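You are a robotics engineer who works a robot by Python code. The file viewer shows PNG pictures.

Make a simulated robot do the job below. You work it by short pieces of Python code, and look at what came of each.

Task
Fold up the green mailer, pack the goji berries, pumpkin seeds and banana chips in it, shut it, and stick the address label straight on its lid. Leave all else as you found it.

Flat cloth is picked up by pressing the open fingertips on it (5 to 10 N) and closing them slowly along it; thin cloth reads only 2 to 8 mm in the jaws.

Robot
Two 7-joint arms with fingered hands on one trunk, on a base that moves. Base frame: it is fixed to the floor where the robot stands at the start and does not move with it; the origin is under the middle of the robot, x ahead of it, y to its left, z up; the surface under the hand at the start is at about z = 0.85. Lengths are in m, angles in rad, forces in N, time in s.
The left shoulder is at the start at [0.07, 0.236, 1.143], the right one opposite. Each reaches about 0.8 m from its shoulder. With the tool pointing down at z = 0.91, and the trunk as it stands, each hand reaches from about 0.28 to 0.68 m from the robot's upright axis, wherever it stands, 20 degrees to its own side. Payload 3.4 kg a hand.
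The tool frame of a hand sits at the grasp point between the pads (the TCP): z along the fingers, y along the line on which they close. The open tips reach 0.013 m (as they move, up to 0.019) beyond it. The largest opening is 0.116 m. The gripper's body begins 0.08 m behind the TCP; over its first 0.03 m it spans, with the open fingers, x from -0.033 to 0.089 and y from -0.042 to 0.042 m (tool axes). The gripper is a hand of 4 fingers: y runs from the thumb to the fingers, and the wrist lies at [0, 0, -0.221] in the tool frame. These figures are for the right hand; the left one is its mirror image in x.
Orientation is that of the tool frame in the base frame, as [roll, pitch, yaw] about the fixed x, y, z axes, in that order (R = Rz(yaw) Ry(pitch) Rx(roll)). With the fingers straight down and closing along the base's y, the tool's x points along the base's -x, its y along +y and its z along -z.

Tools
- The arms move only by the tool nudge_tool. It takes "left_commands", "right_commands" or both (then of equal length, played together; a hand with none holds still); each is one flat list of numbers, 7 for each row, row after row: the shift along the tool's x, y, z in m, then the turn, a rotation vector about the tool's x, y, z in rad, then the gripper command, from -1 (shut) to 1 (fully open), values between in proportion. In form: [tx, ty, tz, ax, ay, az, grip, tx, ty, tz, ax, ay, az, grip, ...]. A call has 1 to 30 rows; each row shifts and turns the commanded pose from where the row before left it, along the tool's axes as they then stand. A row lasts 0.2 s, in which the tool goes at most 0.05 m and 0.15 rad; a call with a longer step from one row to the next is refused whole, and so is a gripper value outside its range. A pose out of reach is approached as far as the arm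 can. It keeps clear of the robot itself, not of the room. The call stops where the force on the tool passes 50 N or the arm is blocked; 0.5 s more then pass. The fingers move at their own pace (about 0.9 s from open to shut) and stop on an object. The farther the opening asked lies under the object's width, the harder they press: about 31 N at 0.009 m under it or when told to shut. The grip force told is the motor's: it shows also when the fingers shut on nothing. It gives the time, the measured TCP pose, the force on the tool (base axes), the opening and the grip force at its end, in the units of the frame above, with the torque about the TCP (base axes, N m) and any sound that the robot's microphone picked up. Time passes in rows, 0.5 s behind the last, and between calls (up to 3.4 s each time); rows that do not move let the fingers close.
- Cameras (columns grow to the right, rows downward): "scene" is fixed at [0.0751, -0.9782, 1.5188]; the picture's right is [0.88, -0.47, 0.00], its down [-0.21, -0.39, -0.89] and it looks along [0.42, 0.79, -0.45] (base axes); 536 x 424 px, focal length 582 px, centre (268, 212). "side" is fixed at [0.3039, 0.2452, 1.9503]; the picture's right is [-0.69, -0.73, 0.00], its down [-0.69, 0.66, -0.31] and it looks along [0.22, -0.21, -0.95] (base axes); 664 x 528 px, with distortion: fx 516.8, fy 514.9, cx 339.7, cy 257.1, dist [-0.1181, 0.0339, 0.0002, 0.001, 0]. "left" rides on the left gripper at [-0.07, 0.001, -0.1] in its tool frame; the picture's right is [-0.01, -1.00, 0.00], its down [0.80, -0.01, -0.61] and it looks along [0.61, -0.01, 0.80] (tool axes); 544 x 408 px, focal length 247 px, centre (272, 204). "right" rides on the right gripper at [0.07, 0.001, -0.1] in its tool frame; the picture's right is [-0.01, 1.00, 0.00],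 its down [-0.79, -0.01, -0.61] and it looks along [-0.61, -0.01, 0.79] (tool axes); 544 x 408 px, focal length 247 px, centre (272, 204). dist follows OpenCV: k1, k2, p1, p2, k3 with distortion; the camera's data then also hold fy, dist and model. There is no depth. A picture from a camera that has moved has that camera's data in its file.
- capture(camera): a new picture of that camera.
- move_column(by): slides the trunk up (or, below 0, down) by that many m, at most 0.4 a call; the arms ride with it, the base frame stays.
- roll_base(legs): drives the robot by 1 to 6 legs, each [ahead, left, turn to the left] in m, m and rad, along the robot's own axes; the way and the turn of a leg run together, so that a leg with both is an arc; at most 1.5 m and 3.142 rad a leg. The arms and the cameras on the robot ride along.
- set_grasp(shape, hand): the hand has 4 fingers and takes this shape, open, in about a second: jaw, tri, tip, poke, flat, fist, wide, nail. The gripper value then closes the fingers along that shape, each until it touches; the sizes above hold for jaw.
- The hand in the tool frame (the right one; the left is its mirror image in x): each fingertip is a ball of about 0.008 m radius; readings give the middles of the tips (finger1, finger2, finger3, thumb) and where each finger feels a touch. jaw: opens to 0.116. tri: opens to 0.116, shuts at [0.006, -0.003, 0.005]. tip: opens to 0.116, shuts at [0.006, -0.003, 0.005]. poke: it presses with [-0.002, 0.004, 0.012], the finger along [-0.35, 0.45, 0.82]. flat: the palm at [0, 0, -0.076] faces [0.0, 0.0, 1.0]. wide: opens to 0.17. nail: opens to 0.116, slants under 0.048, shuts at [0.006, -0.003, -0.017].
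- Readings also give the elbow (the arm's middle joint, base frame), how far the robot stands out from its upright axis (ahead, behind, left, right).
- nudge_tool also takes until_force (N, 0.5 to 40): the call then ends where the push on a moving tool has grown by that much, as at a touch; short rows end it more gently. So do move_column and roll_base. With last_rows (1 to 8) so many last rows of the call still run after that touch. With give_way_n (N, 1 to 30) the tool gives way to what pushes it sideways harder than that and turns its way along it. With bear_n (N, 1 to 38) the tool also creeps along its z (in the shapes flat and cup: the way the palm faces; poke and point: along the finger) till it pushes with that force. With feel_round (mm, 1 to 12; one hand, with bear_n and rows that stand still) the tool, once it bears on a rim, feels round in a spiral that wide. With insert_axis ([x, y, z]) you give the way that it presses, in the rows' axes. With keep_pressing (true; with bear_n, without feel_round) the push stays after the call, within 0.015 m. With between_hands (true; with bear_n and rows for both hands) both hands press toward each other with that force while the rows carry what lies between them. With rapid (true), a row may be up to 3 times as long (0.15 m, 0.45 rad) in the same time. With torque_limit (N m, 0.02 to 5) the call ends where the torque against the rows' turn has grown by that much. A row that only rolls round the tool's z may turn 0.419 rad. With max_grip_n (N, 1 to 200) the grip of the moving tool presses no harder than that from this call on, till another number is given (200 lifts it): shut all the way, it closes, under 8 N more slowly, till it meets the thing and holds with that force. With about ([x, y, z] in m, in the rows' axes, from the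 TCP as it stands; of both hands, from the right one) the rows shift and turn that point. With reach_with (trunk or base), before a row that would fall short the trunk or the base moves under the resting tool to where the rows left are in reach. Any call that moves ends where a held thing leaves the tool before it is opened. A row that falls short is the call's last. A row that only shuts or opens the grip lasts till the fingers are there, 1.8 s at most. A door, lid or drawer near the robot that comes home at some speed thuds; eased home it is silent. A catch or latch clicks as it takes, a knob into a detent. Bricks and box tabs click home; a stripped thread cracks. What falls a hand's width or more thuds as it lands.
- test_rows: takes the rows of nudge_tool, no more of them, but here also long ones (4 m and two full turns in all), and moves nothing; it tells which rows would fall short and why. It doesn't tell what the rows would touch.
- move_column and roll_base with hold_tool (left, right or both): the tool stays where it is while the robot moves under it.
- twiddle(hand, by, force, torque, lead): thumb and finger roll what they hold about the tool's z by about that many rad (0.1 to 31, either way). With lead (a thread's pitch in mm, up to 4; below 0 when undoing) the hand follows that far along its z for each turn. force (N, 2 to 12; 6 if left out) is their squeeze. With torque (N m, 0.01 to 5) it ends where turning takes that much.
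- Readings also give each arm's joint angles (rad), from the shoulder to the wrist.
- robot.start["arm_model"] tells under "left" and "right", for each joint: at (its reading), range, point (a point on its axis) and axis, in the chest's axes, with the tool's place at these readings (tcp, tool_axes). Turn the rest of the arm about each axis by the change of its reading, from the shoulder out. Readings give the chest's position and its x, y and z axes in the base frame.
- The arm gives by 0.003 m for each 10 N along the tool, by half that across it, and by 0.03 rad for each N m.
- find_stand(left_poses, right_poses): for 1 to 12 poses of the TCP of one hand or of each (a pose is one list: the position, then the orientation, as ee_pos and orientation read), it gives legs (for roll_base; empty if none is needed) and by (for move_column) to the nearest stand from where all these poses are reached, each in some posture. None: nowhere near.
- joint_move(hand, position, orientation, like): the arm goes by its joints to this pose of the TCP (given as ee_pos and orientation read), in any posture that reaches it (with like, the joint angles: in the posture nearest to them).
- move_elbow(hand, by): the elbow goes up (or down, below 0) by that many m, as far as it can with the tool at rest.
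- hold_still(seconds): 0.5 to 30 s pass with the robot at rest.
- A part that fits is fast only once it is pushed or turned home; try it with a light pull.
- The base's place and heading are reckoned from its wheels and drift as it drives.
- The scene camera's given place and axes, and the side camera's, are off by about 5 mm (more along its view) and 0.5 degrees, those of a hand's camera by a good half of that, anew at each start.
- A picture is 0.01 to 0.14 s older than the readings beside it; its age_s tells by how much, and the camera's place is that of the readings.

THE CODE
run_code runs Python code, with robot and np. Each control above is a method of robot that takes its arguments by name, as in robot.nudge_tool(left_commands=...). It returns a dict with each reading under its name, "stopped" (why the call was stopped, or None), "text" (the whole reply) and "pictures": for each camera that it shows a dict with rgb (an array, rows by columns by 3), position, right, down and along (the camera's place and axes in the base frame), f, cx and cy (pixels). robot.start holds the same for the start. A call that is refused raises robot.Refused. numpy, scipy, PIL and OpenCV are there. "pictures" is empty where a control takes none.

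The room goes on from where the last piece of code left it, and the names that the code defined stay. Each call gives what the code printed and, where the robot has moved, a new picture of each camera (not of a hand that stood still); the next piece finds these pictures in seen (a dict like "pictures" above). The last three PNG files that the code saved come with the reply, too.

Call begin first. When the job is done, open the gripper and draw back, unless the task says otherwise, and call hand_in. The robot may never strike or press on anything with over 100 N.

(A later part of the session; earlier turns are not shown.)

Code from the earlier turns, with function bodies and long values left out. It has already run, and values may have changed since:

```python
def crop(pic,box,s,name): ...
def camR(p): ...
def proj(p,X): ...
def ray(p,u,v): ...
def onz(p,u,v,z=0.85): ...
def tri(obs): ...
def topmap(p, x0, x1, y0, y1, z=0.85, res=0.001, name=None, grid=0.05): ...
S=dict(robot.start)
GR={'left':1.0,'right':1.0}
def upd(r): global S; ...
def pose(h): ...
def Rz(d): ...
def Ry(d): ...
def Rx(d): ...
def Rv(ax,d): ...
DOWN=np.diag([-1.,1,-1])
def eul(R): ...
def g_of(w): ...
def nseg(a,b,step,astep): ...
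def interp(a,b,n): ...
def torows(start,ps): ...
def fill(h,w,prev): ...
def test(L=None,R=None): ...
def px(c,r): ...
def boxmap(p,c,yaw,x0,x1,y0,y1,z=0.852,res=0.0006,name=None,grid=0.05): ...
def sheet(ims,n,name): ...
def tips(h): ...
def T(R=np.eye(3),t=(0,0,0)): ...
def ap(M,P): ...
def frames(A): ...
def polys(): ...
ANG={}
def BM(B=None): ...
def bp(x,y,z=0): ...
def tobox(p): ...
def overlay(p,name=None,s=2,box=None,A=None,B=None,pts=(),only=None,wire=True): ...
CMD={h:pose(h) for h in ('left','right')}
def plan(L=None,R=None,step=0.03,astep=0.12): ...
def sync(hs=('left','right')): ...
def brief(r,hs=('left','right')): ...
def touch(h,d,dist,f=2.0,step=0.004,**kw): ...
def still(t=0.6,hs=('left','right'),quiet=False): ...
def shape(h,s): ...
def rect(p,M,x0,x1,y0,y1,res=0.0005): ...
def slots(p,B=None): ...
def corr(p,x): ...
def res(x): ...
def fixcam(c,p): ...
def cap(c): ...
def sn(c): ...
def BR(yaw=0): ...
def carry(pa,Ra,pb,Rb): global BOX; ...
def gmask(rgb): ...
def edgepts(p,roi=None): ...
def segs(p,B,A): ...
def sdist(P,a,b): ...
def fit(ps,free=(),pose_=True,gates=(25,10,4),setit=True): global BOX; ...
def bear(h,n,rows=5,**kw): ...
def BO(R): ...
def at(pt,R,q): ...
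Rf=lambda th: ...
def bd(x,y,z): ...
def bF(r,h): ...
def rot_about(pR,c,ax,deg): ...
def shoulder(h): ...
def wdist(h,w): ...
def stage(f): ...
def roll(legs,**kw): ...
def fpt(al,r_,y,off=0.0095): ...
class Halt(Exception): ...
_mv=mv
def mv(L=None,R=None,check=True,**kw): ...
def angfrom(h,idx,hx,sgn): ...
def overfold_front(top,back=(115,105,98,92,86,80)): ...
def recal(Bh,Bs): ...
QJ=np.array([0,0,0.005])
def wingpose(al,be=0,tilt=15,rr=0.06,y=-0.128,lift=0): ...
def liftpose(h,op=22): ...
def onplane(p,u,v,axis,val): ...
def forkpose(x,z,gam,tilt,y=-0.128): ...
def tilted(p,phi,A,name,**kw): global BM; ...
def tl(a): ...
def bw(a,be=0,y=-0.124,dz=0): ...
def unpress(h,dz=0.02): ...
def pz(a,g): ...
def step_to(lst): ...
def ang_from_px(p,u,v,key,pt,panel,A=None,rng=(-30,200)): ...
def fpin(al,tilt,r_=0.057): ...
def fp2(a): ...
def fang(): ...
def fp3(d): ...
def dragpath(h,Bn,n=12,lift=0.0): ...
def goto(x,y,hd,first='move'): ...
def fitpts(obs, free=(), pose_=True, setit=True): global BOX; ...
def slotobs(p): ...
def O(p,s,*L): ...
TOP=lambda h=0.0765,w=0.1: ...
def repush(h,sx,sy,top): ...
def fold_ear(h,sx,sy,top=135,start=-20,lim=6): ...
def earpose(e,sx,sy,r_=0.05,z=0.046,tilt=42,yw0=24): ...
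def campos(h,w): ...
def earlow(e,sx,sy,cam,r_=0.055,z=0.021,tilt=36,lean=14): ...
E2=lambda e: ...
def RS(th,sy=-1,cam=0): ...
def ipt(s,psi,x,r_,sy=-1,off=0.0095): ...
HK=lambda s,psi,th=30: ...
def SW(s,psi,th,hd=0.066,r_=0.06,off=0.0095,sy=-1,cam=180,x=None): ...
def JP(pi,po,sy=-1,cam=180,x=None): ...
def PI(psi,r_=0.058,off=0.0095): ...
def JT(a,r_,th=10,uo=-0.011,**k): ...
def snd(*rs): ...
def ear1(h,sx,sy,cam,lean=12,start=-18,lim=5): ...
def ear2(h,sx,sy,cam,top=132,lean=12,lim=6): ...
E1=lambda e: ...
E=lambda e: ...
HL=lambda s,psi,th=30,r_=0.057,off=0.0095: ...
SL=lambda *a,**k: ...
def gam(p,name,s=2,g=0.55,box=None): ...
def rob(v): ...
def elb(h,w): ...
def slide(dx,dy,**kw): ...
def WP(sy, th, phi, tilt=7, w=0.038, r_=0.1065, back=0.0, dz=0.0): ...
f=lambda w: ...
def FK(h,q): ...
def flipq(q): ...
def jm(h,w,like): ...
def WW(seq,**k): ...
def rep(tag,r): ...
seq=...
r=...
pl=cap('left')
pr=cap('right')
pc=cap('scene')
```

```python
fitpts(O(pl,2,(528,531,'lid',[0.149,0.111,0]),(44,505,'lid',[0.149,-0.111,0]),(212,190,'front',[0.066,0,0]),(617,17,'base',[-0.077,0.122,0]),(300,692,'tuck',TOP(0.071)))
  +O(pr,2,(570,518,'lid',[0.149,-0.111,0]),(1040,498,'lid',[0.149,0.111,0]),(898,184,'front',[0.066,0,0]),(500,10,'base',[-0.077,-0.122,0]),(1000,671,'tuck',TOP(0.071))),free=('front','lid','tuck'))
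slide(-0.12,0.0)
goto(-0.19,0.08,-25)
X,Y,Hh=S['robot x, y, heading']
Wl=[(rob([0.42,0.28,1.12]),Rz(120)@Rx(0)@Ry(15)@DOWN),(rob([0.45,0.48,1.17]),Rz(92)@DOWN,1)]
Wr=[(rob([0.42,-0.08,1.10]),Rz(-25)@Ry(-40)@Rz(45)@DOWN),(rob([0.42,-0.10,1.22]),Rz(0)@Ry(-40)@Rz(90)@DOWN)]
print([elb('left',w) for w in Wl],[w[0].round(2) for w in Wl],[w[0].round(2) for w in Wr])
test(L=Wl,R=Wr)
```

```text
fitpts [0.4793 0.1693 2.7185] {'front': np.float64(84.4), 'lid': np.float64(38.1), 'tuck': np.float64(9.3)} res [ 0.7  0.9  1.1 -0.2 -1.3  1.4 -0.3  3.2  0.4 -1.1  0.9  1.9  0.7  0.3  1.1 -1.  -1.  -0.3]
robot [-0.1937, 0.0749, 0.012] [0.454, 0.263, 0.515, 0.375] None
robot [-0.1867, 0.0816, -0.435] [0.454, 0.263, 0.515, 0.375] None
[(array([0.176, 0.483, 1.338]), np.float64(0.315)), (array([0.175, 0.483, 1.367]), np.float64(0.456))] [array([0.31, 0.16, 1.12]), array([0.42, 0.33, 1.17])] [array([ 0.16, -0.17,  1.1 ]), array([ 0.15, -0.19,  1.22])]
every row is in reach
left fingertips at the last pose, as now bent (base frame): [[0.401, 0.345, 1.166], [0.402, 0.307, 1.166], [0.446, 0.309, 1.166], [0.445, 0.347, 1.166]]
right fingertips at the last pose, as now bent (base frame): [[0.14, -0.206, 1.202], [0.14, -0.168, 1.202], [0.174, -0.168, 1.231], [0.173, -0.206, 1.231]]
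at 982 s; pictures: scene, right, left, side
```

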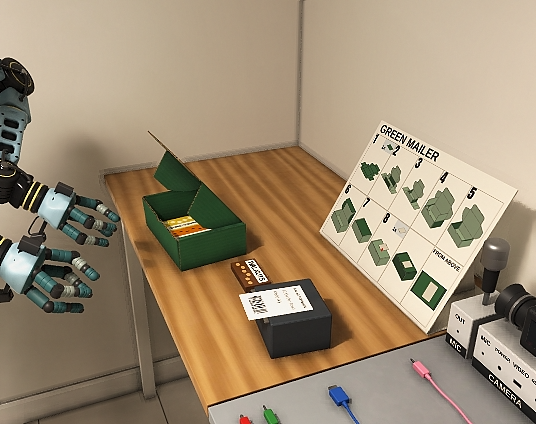

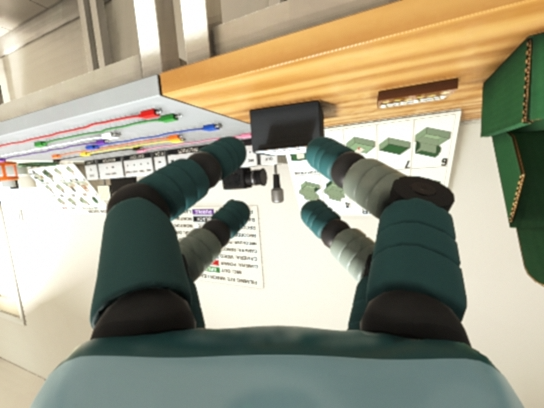

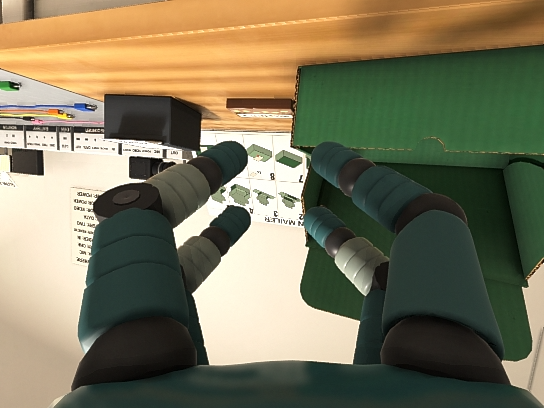

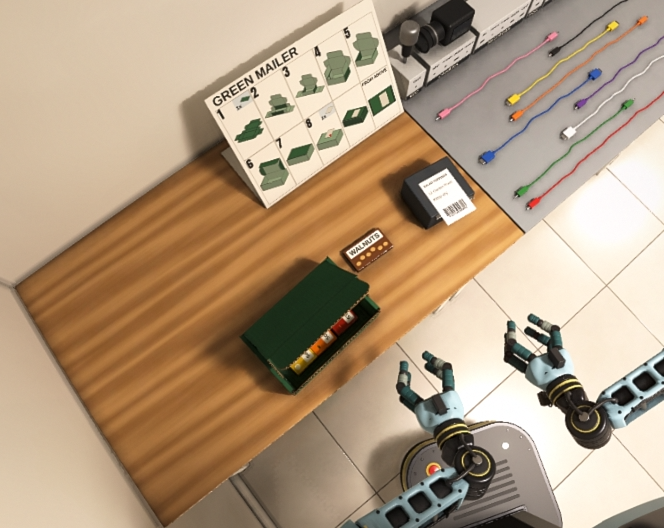

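```python
Wl=[(rob([0.40,0.24,1.13]),Rz(130)@Ry(10)@DOWN),(np.array([0.44,0.385,1.17]),Rz(92)@DOWN,1)]
r=mv(L=Wl,R=Wr,quiet=True); still(0.5)
r=upd(robot.move_column(by=-0.13)); still(0.6,quiet=True); sync()
slide(0.125,0.0)
still(0.5)
pl=cap('left'); pr=cap('right')
overlay(pl,'b.png',2); overlay(pr,'c.png',2)
print(shoulder('left'),shoulder('right'))
```

```text
t=987.5
 l p=[0.4428 0.3827 1.1682] box=[-0.0263  0.2149  0.3167] o=[180.    0.2 -87.9] F=[0.6, -1.0, 0.1] T=[-0.01, 0.02, -0.01] open=0.1156 gf=0.1 elbow=[0.15 0.47 1.33]
 r p=[ 0.1538 -0.1856  1.2202] box=[-0.3419 -0.339   0.3687] o=[-140.4    0.2  -90.2] F=[0.7, 1.3, -0.2] T=[0.0, 0.03, -0.03] open=0.0276 gf=0.1 elbow=[-0.18 -0.42  1.41]
  left_mean force: [0.4, 0.18, 0.01]
  right_mean force: [-0.41, -0.4, 0.25]
robot [-0.0653, 0.0816, -0.438] [0.526, 0.263, 0.628, 0.52] None
t=993.4
 l p=[0.5682 0.3816 1.0394] box=[0.0989 0.2079 0.1879] o=[180.    0.2 -87.8] F=[0.0, -1.1, 0.2] T=[-0.01, 0.01, -0.03] open=0.1156 gf=0.0 elbow=[0.28 0.47 1.21]
 r p=[ 0.2795 -0.1861  1.0915] box=[-0.2164 -0.3455  0.24  ] o=[-140.4    0.2  -90.1] F=[0.1, -0.1, 0.0] T=[0.05, -0.01, 0.03] open=0.0276 gf=0.0 elbow=[-0.05 -0.43  1.28]
  left_mean force: [-0.31, -0.04, -0.31]
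  right_mean force: [-0.18, 0.1, 0.31]
[0.0994 0.2671 1.2121] [-0.0982 -0.1615  1.2126]
at 993 s; pictures: scene, right, left, side, b.png, c.png
```

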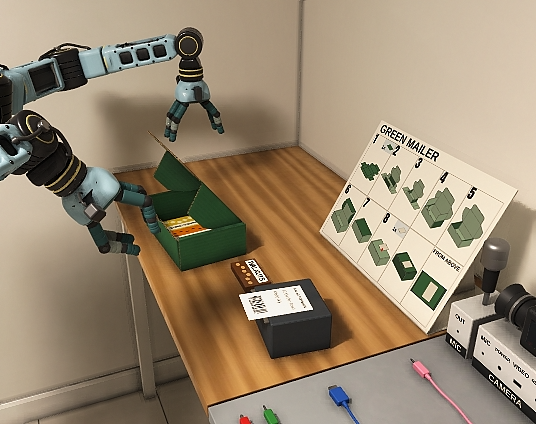

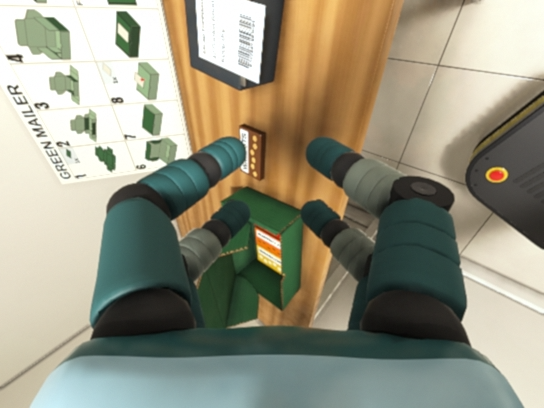

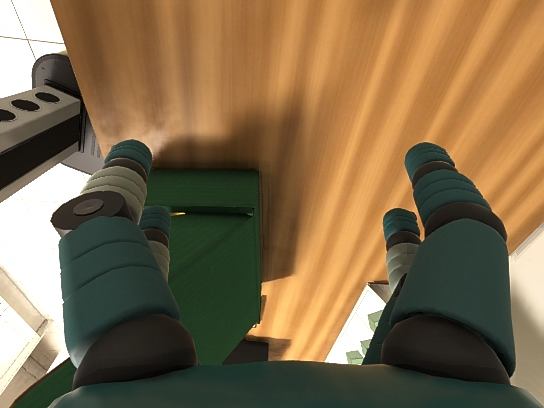

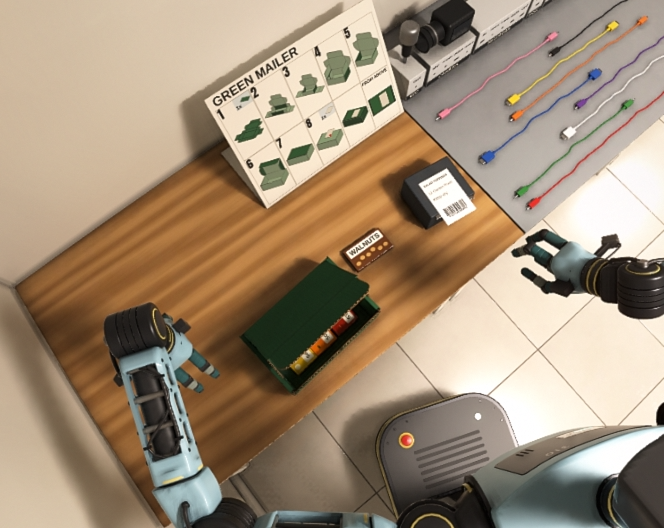

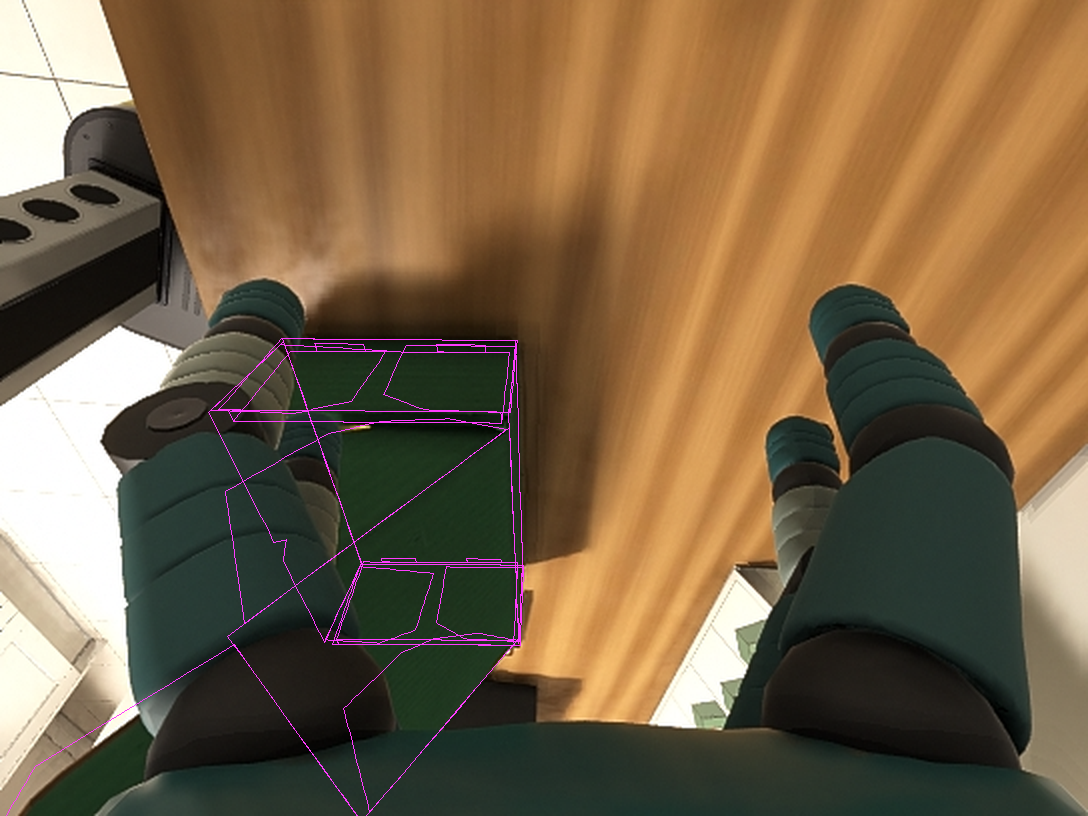

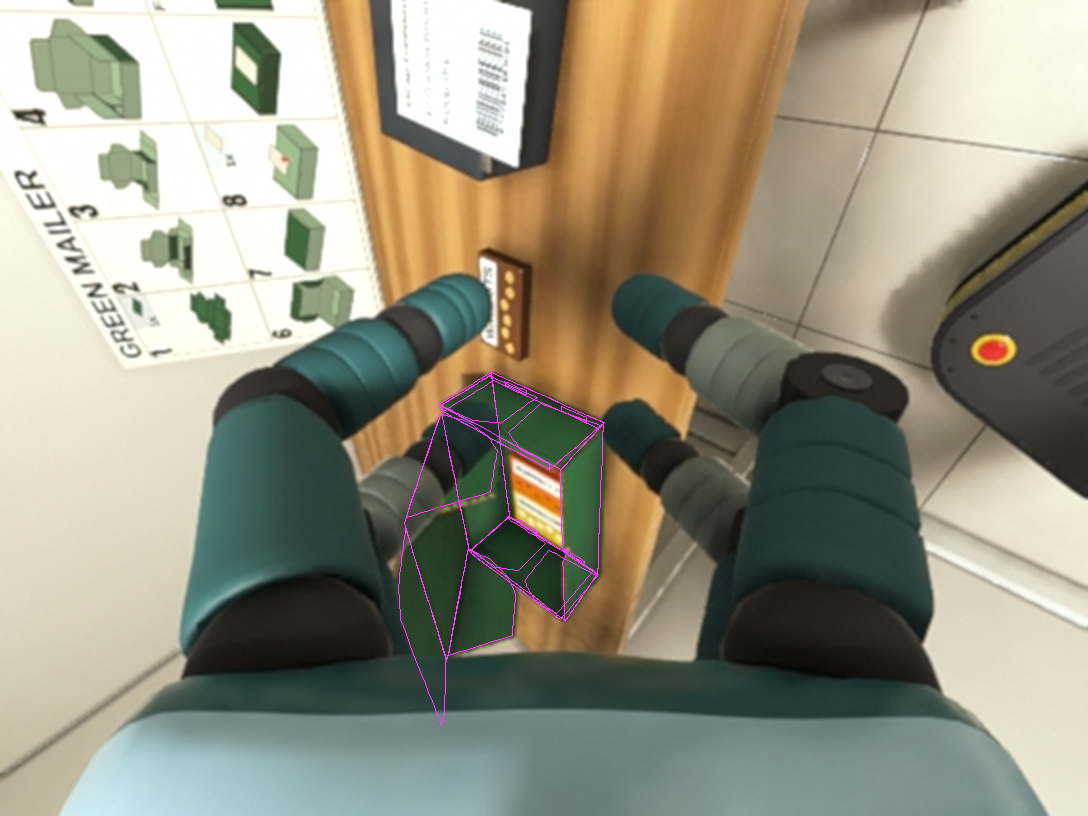

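```python
RBS=BO(Rx(-20)@Ry(3)@Rz(90)@DOWN)
sg=np.sign(RBS[:,1]@bd(-1,0,0)); QS=np.array([0,sg*0.066,0.005])
BS=lambda x,y,z:at(bp(x,y,z),RBS,QS)
W=[BS(0.10,0.12,0.16),BS(0.097,0.0,0.10),BS(0.094,0.0,0.03)]
print([elb('left',w) for w in W])
r=mv(L=W,quiet=True); still(0.5,quiet=True); print(tobox(tips('left')).round(4))
pl=cap('left'); overlay(pl,'b.png',2)
def TP(th,phi,rho,psi=25,w=0.052,y=0.0,back=0.0):
    M=BM()@frames({'back':90,'lid':90-phi,'tuck':th})['tuck']; ew=M[:3,0]; en=-M[:3,2]; ey=bd(0,1,0)
    a=np.radians(psi); z0=-ew*np.cos(a)+ey*np.sin(a); x=-ey*np.cos(a)-ew*np.sin(a); b=np.radians(rho)
    z=z0*np.cos(b)-en*np.sin(b); R=np.c_[x,np.cross(z,x),z]
    p,R=at(M[:3,3]+w*ew+y*ey,R,QJ); return (p-back*z,R)
tp=[(3,52,0),(6,52,-12),(15,52,-12),(30,51,-8),(45,51,0),(60,50,8),(72,50,15),(82,50,20)]
test(R=[TP(3,52,0,back=0.06)]+[TP(*a) for a in tp])
```

```text
[(array([0.355, 0.414, 1.217]), np.float64(0.559)), (array([0.377, 0.363, 1.187]), np.float64(0.553)), (array([0.376, 0.351, 1.152]), np.float64(0.561))]
[[ 0.0927  0.022   0.0234]
 [ 0.092  -0.0121  0.0369]
 [ 0.2242 -0.0162  0.0292]
 [ 0.2238  0.0206  0.0172]]
every row is in reach
right fingertips at the last pose, as now bent (base frame): [[0.429, 0.146, 0.998], [0.414, 0.179, 0.99], [0.404, 0.185, 1.032], [0.418, 0.151, 1.04]]
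at 997 s; pictures: scene, left, side, b.png
```

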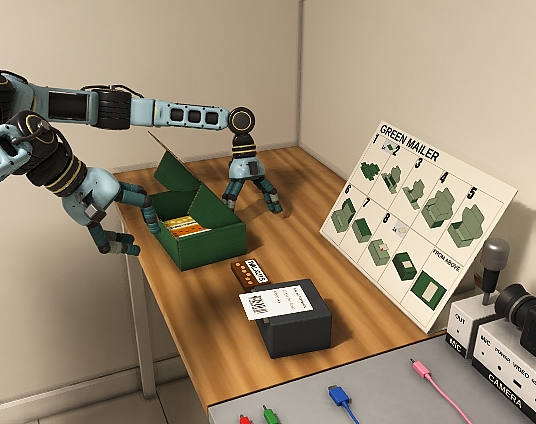

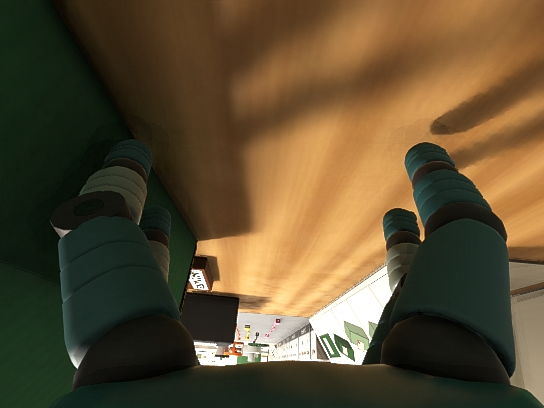

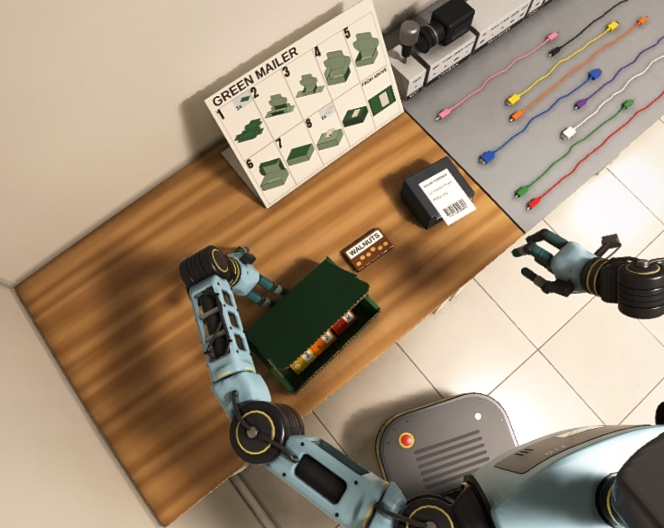

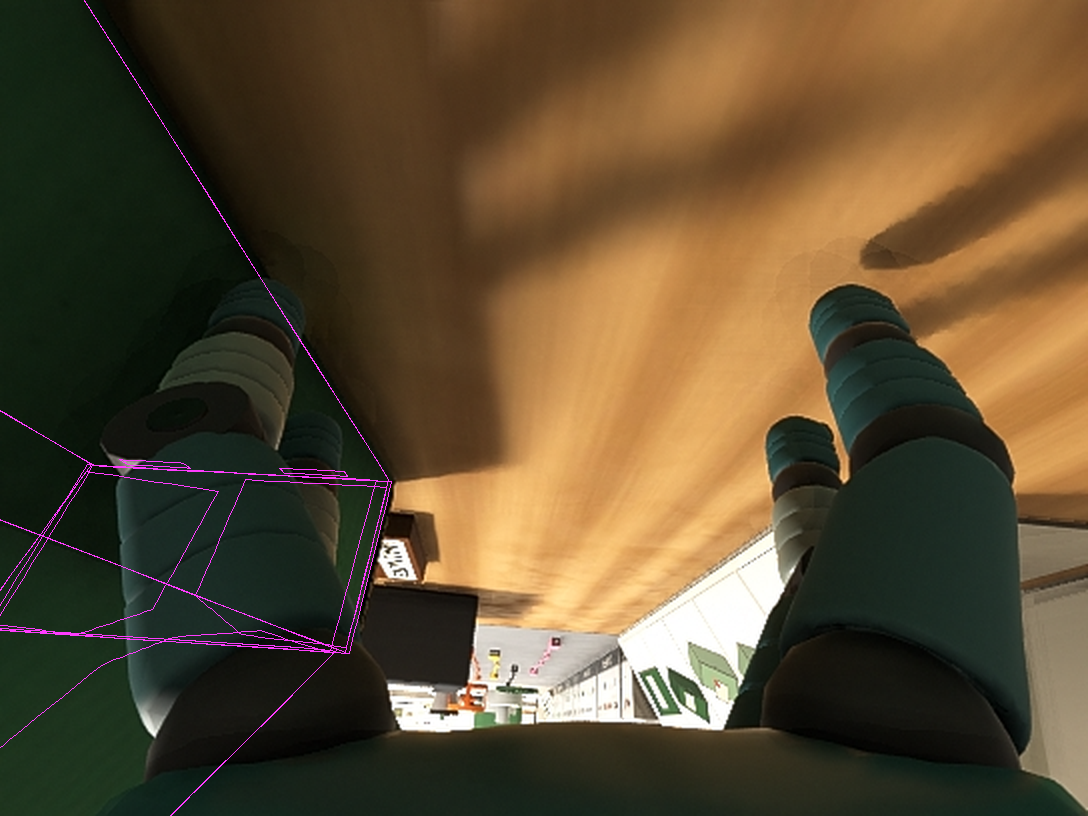

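```python
a=TP(3,52,0,back=0.05)
r=mv(L=[BS(0.0885,0.0,0.03)],quiet=True,step=0.003)
r=mv(R=[(np.array([0.31,-0.02,1.16]),a[1],g_of(0.03)),a],quiet=True); still(0.6)
pr=cap('right'); pc=cap('scene')
ANG.update(tuck=3)
overlay(pr,'c.png',2); overlay(pc,'a.png',5,box=(110,110,290,290))
```

```text
t=1001.7
 l p=[0.6331 0.18   0.8835] box=[0.1542 0.0034 0.032 ] o=[176.7 -19.9 -87.3] F=[0.3, 0.8, 0.2] T=[0.0, -0.02, -0.04] open=0.1156 gf=0.3 elbow=[0.35 0.35 1.14]
 r p=[0.3976 0.1402 1.1203] box=[-0.0829 -0.0252  0.2688] o=[-136.2   18.7  -70.2] F=[0.5, -0.7, 0.6] T=[0.0, 0.05, 0.04] open=0.0294 gf=0.0 elbow=[ 0.15 -0.24  1.3 ]
  left_mean force: [0.15, -0.04, 0.1]
  right_mean force: [-0.1, 0.24, 0.17]
at 1002 s; pictures: scene, right, side, c.png, a.png
```

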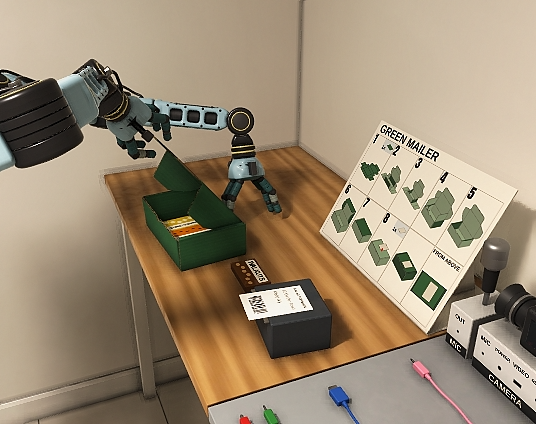

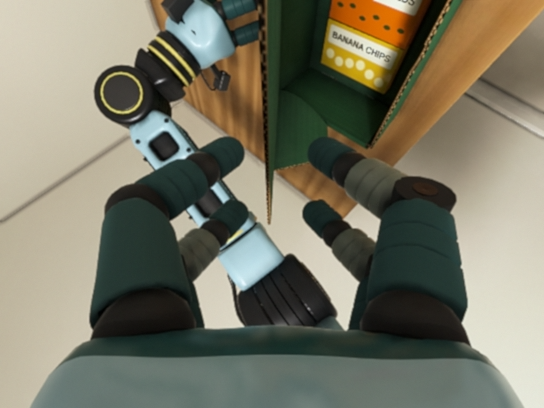

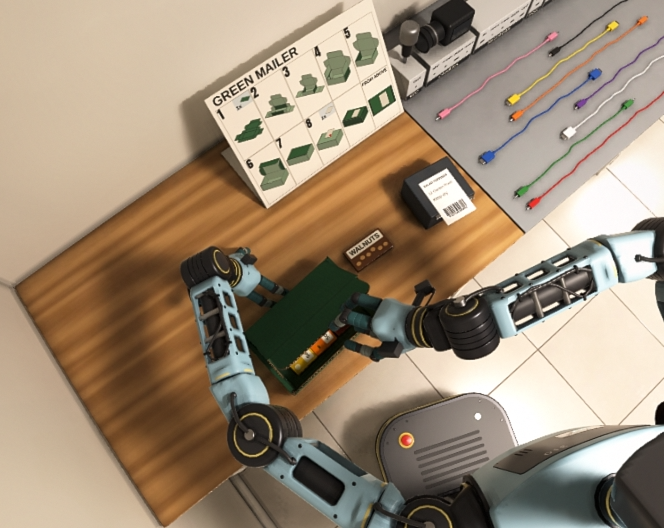

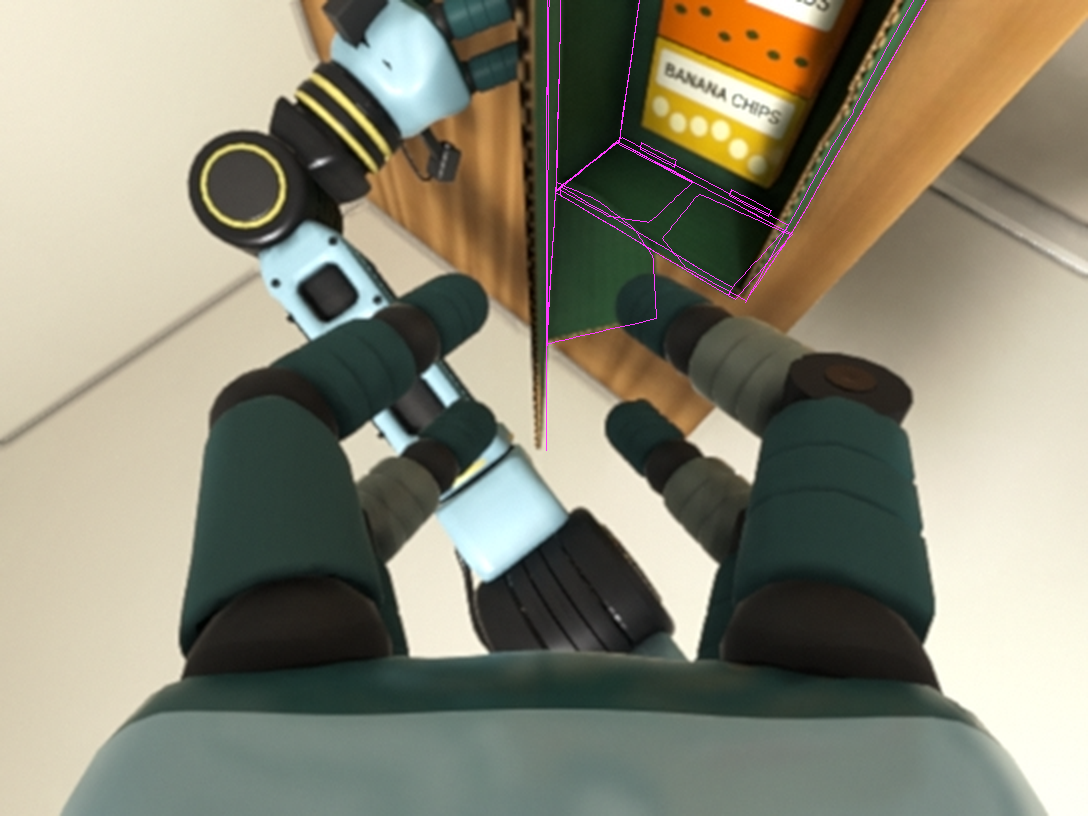

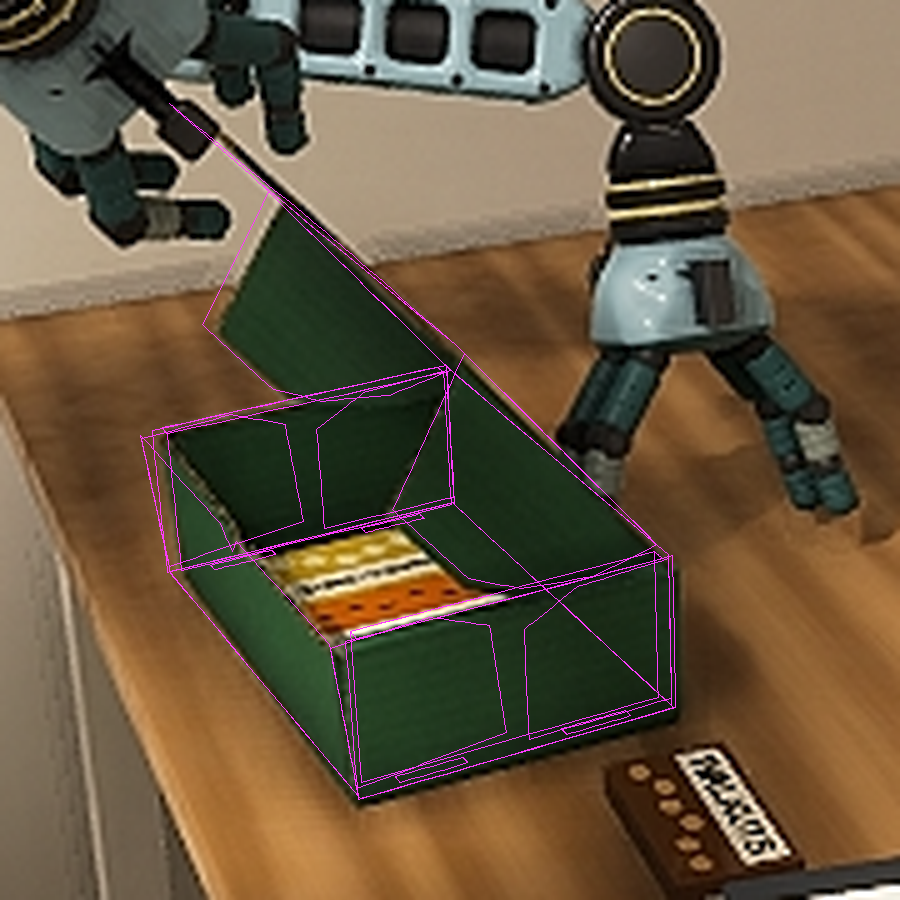

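```python
import inspect
pr=cap('right'); ps=cap('scene'); pd=cap('side')
overlay(pr,'a.png',2)
overlay(ps,'b.png',2,wire=False)
overlay(pd,'c.png',3,box=(200,120,480,380),wire=False)
r=still(0.6)
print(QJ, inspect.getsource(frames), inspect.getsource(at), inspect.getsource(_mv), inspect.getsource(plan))
```

```text
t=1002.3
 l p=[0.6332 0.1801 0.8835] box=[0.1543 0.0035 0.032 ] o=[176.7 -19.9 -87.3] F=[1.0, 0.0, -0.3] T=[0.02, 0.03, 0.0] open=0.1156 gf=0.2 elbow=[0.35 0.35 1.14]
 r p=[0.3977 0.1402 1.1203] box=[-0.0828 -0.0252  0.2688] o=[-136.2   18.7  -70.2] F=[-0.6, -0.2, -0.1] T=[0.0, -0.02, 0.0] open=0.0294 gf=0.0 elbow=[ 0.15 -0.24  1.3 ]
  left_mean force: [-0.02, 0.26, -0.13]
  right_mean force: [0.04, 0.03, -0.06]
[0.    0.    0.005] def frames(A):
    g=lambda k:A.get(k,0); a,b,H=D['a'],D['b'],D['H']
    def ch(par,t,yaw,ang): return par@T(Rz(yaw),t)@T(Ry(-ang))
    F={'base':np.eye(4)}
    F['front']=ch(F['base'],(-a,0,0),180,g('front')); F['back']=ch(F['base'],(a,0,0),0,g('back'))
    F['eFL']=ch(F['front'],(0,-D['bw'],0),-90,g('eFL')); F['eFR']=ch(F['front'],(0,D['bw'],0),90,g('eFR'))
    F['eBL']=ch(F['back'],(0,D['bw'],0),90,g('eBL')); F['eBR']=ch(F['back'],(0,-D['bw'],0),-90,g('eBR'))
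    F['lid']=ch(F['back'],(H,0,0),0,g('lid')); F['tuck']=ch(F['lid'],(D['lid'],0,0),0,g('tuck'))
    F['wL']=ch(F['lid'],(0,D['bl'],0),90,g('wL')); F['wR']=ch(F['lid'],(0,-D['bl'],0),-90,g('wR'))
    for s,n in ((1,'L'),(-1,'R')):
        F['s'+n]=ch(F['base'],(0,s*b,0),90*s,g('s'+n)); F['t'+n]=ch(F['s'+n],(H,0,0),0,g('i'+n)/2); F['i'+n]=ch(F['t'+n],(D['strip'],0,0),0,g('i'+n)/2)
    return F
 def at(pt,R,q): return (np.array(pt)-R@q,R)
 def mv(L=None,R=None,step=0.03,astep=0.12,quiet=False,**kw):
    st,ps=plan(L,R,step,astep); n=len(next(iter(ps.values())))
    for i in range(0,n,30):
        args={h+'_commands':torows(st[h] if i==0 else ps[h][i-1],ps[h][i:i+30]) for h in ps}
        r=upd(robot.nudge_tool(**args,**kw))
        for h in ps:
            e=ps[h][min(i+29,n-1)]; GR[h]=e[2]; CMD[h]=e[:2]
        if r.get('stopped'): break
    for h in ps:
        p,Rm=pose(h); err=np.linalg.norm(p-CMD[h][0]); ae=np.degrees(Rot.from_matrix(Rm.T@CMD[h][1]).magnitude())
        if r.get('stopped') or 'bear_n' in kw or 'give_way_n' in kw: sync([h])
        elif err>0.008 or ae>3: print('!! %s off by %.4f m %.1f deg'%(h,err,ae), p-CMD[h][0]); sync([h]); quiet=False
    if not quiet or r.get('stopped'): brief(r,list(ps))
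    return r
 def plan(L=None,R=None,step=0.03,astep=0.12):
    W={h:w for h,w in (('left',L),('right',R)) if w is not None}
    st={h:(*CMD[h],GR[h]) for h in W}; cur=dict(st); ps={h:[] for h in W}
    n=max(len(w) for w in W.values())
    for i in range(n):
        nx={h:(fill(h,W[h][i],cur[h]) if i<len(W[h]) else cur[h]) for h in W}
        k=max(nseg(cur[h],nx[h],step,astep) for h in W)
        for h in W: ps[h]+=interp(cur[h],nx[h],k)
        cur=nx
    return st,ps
at 1002 s; pictures: scene, side, a.png, b.png, c.png
```

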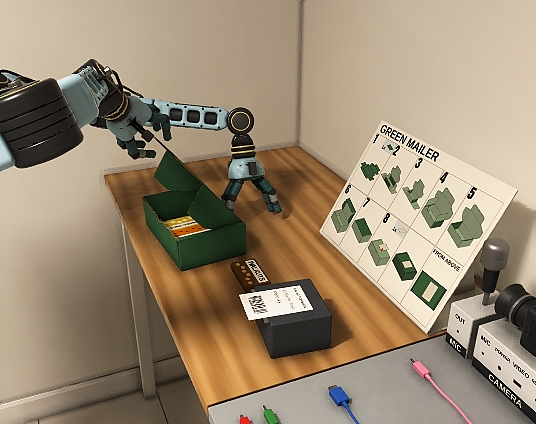

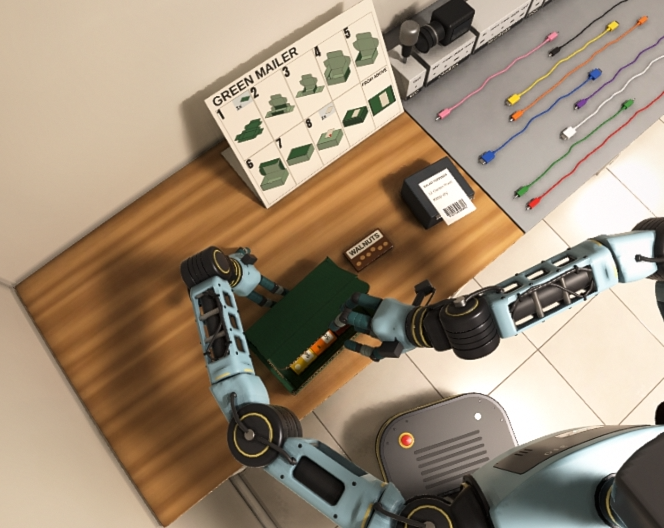

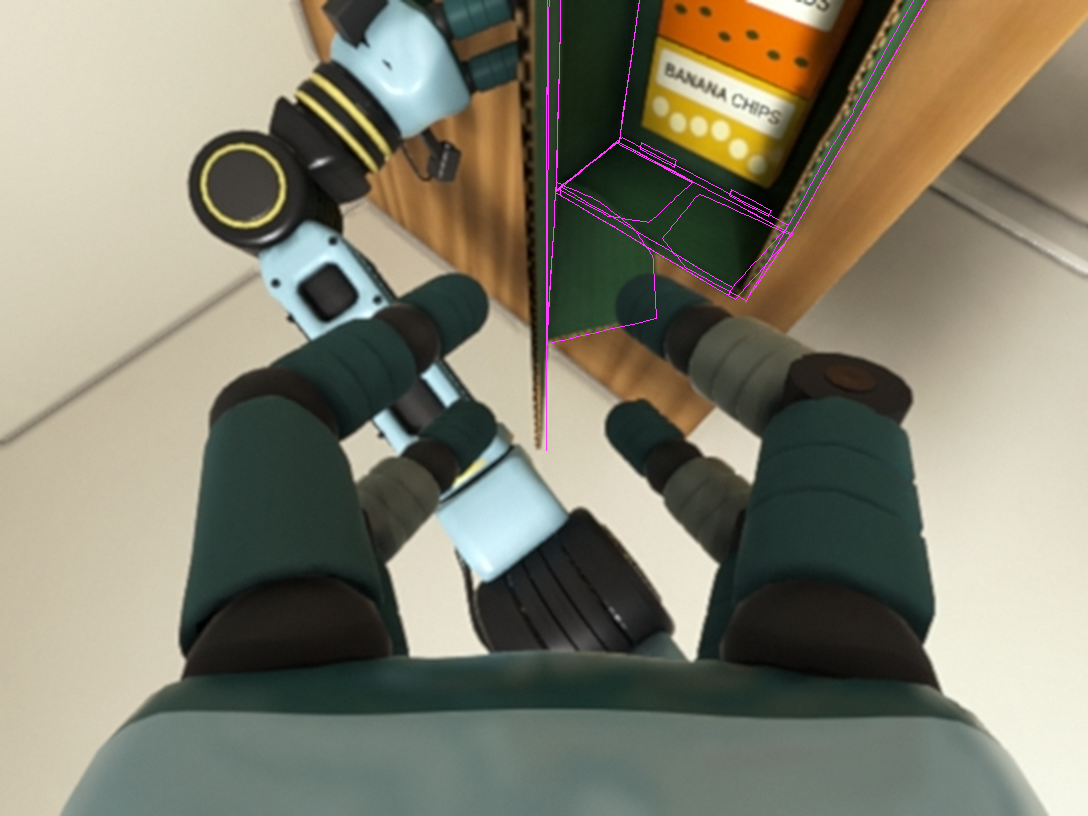

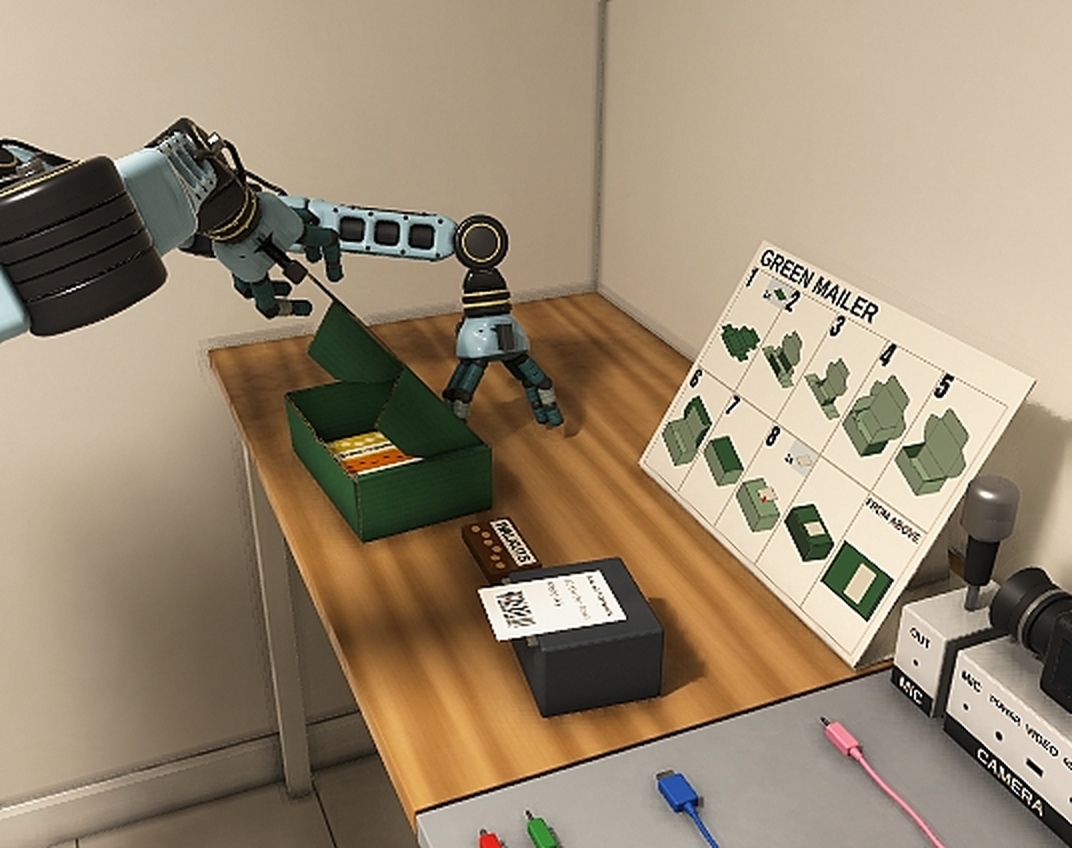

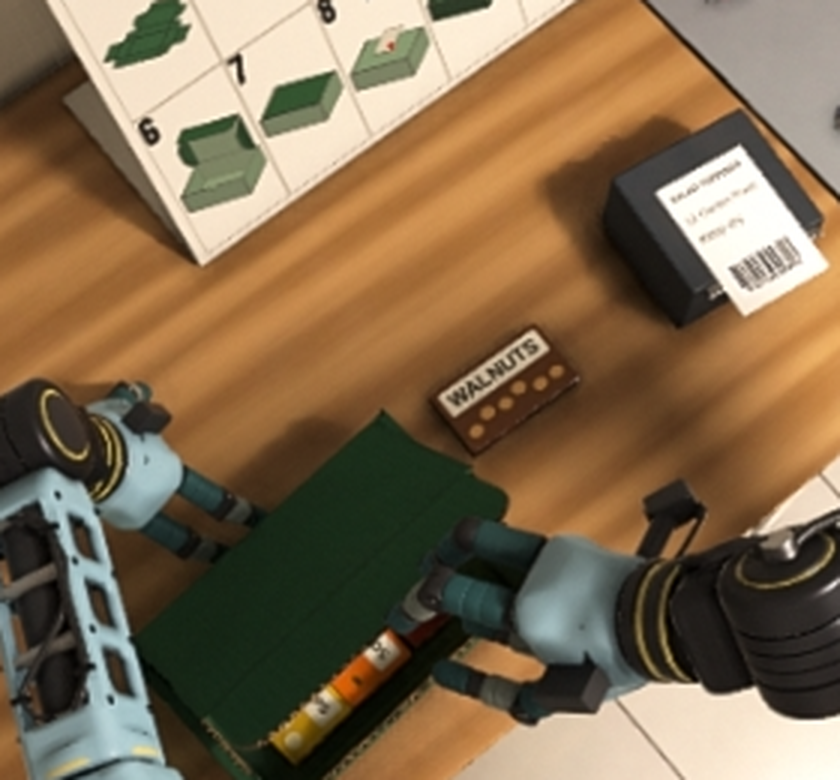

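```python
r=mv(R=[(*TP(3,52.5,0),GR['right'])],step=0.008,until_force=3); rep('adv',r)
r=mv(R=[(*CMD['right'],-1)],max_grip_n=16); r=still(0.8); rep('shut',r)
pr=cap('right'); overlay(pr,'a.png',2)
```

```text
t=1004.8
 r p=[0.4294 0.1654 1.0876] box=[-0.05   -0.0015  0.2361] o=[-136.4   18.6  -70.3] F=[-0.2, 0.8, 0.3] T=[0.05, 0.01, 0.04] open=0.0294 gf=0.0 elbow=[ 0.17 -0.21  1.28]
adv L [-0.4 -0.2 -0.1] [-0.01 -0.03  0.  ] R [-0.2  0.8  0.3] [0.05 0.01 0.04] []
t=1006.6
 r p=[0.4282 0.1658 1.0896] box=[-0.0512 -0.001   0.2381] o=[-136.5   18.9  -70.4] F=[0.0, -0.4, 0.3] T=[0.04, 0.04, 0.0] open=0.0000 gf=16.3 elbow=[ 0.17 -0.2   1.28]
  left_mean force: [0.05, -0.14, 0.13]
  right_mean force: [-0.07, -0.03, -0.07]
  right_touch: [[0.0189, 0.0018, 0.0055], [-0.0186, 0.0013, 0.0045], [-0.0186, -0.0017, 0.0041], [0.0185, -0.002, 0.0043]]
t=1007.4
 l p=[0.6344 0.1812 0.883 ] box=[0.1555 0.0046 0.0315] o=[176.7 -19.9 -87.3] F=[0.4, 0.0, -0.3] T=[-0.01, -0.01, 0.02] open=0.1156 gf=0.0 elbow=[0.35 0.35 1.14]
 r p=[0.4282 0.1654 1.0898] box=[-0.0512 -0.0014  0.2383] o=[-136.5   18.8  -70.4] F=[-0.3, 0.3, -0.1] T=[0.07, 0.03, 0.0] open=0.0000 gf=16.3 elbow=[ 0.17 -0.2   1.29]
  left_mean force: [0.12, 0.22, 0.15]
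  right_mean force: [0.04, 0.68, -0.02]
  right_touch: [[0.0194, 0.0022, 0.0047], [-0.0174, 0.0014, 0.0045], [-0.0191, -0.0027, 0.0043], [0.0177, -0.001, 0.0045]]
shut L [0.1 0.2 0.2] [-0.01 -0.01  0.02] R [ 0.1  0.7 -0. ] [0.07 0.03 0.  ] []
at 1007 s; pictures: scene, right, side, a.png
```

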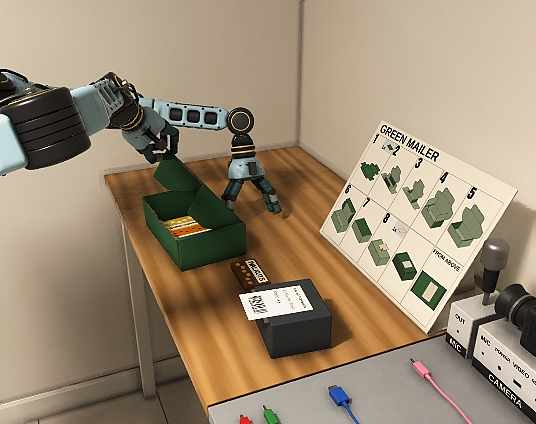

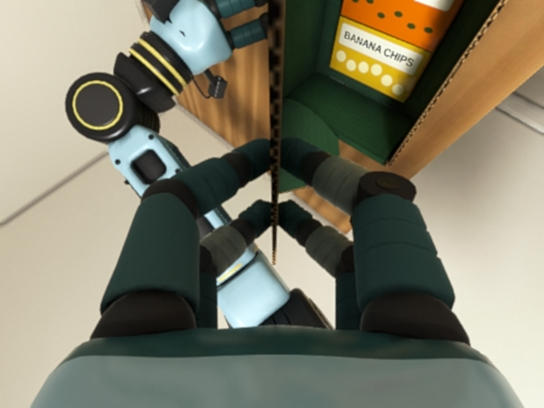

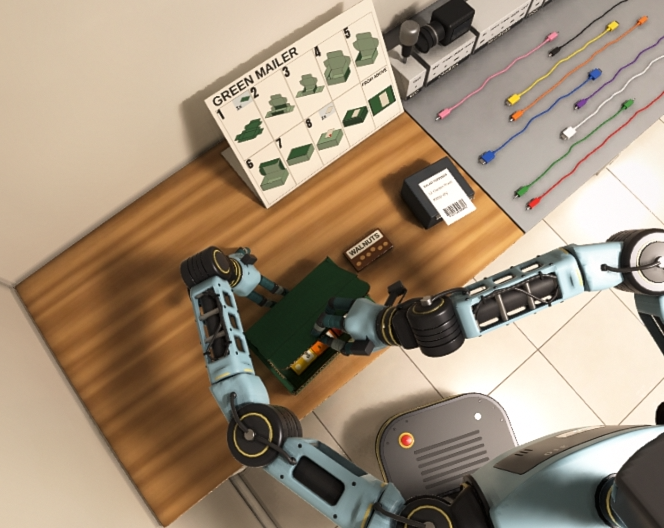

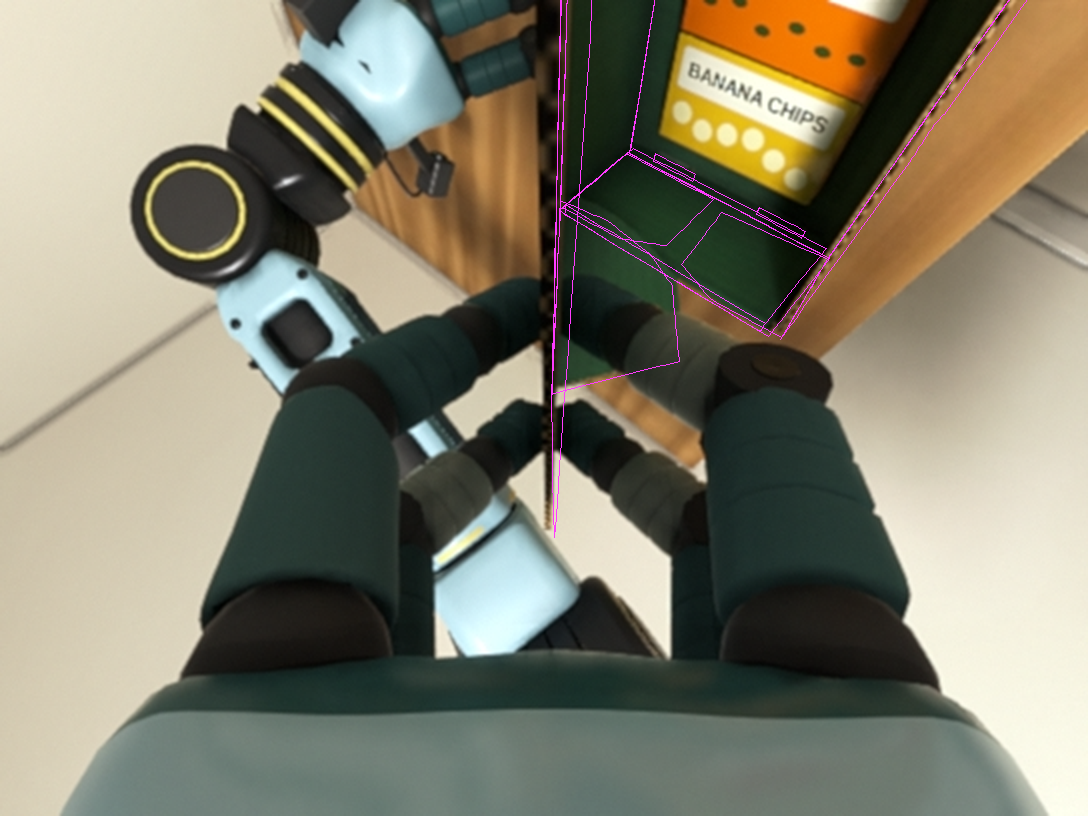

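```python
for th,ph,rho in [(6,52,-12),(15,52,-12),(22,51.5,-10),(30,51,-8)]:
    r=mv(R=[(*TP(th,ph,rho,w=0.053),-1)],step=0.006,astep=0.06,quiet=True); r=still(0.5,quiet=True)
    if rep(str((th,ph,rho)),r)>11: break
pr=cap('right'); ps=cap('scene'); A={**ANG,'lid':90-ph,'tuck':th}
overlay(pr,'a.png',2,A=A); overlay(ps,'b.png',4,box=(90,90,300,290),A=A,only=('lid','tuck','wL','wR','front'))
```

```text
(6, 52, -12) L [-0.4 -0.   0.1] [0.02 0.02 0.  ] R [ 0.2 -0.5  0.1] [0.02 0.15 0.  ] []
(15, 52, -12) L [ 0.2  0.  -0. ] [ 0.01 -0.   -0.02] R [-0.2 -0.5  0.5] [0.08 0.13 0.02] []
(22, 51.5, -10) L [0.1 0.3 0.1] [-0.05  0.    0.  ] R [-0.7 -0.9  0.5] [0.19 0.18 0.05] []
(30, 51, -8) L [ 0.5  0.5 -0. ] [ 0.01 -0.    0.  ] R [-1.5 -1.2  1.5] [0.23 0.2  0.01] []
at 1014 s; pictures: scene, right, side, a.png, b.png
```

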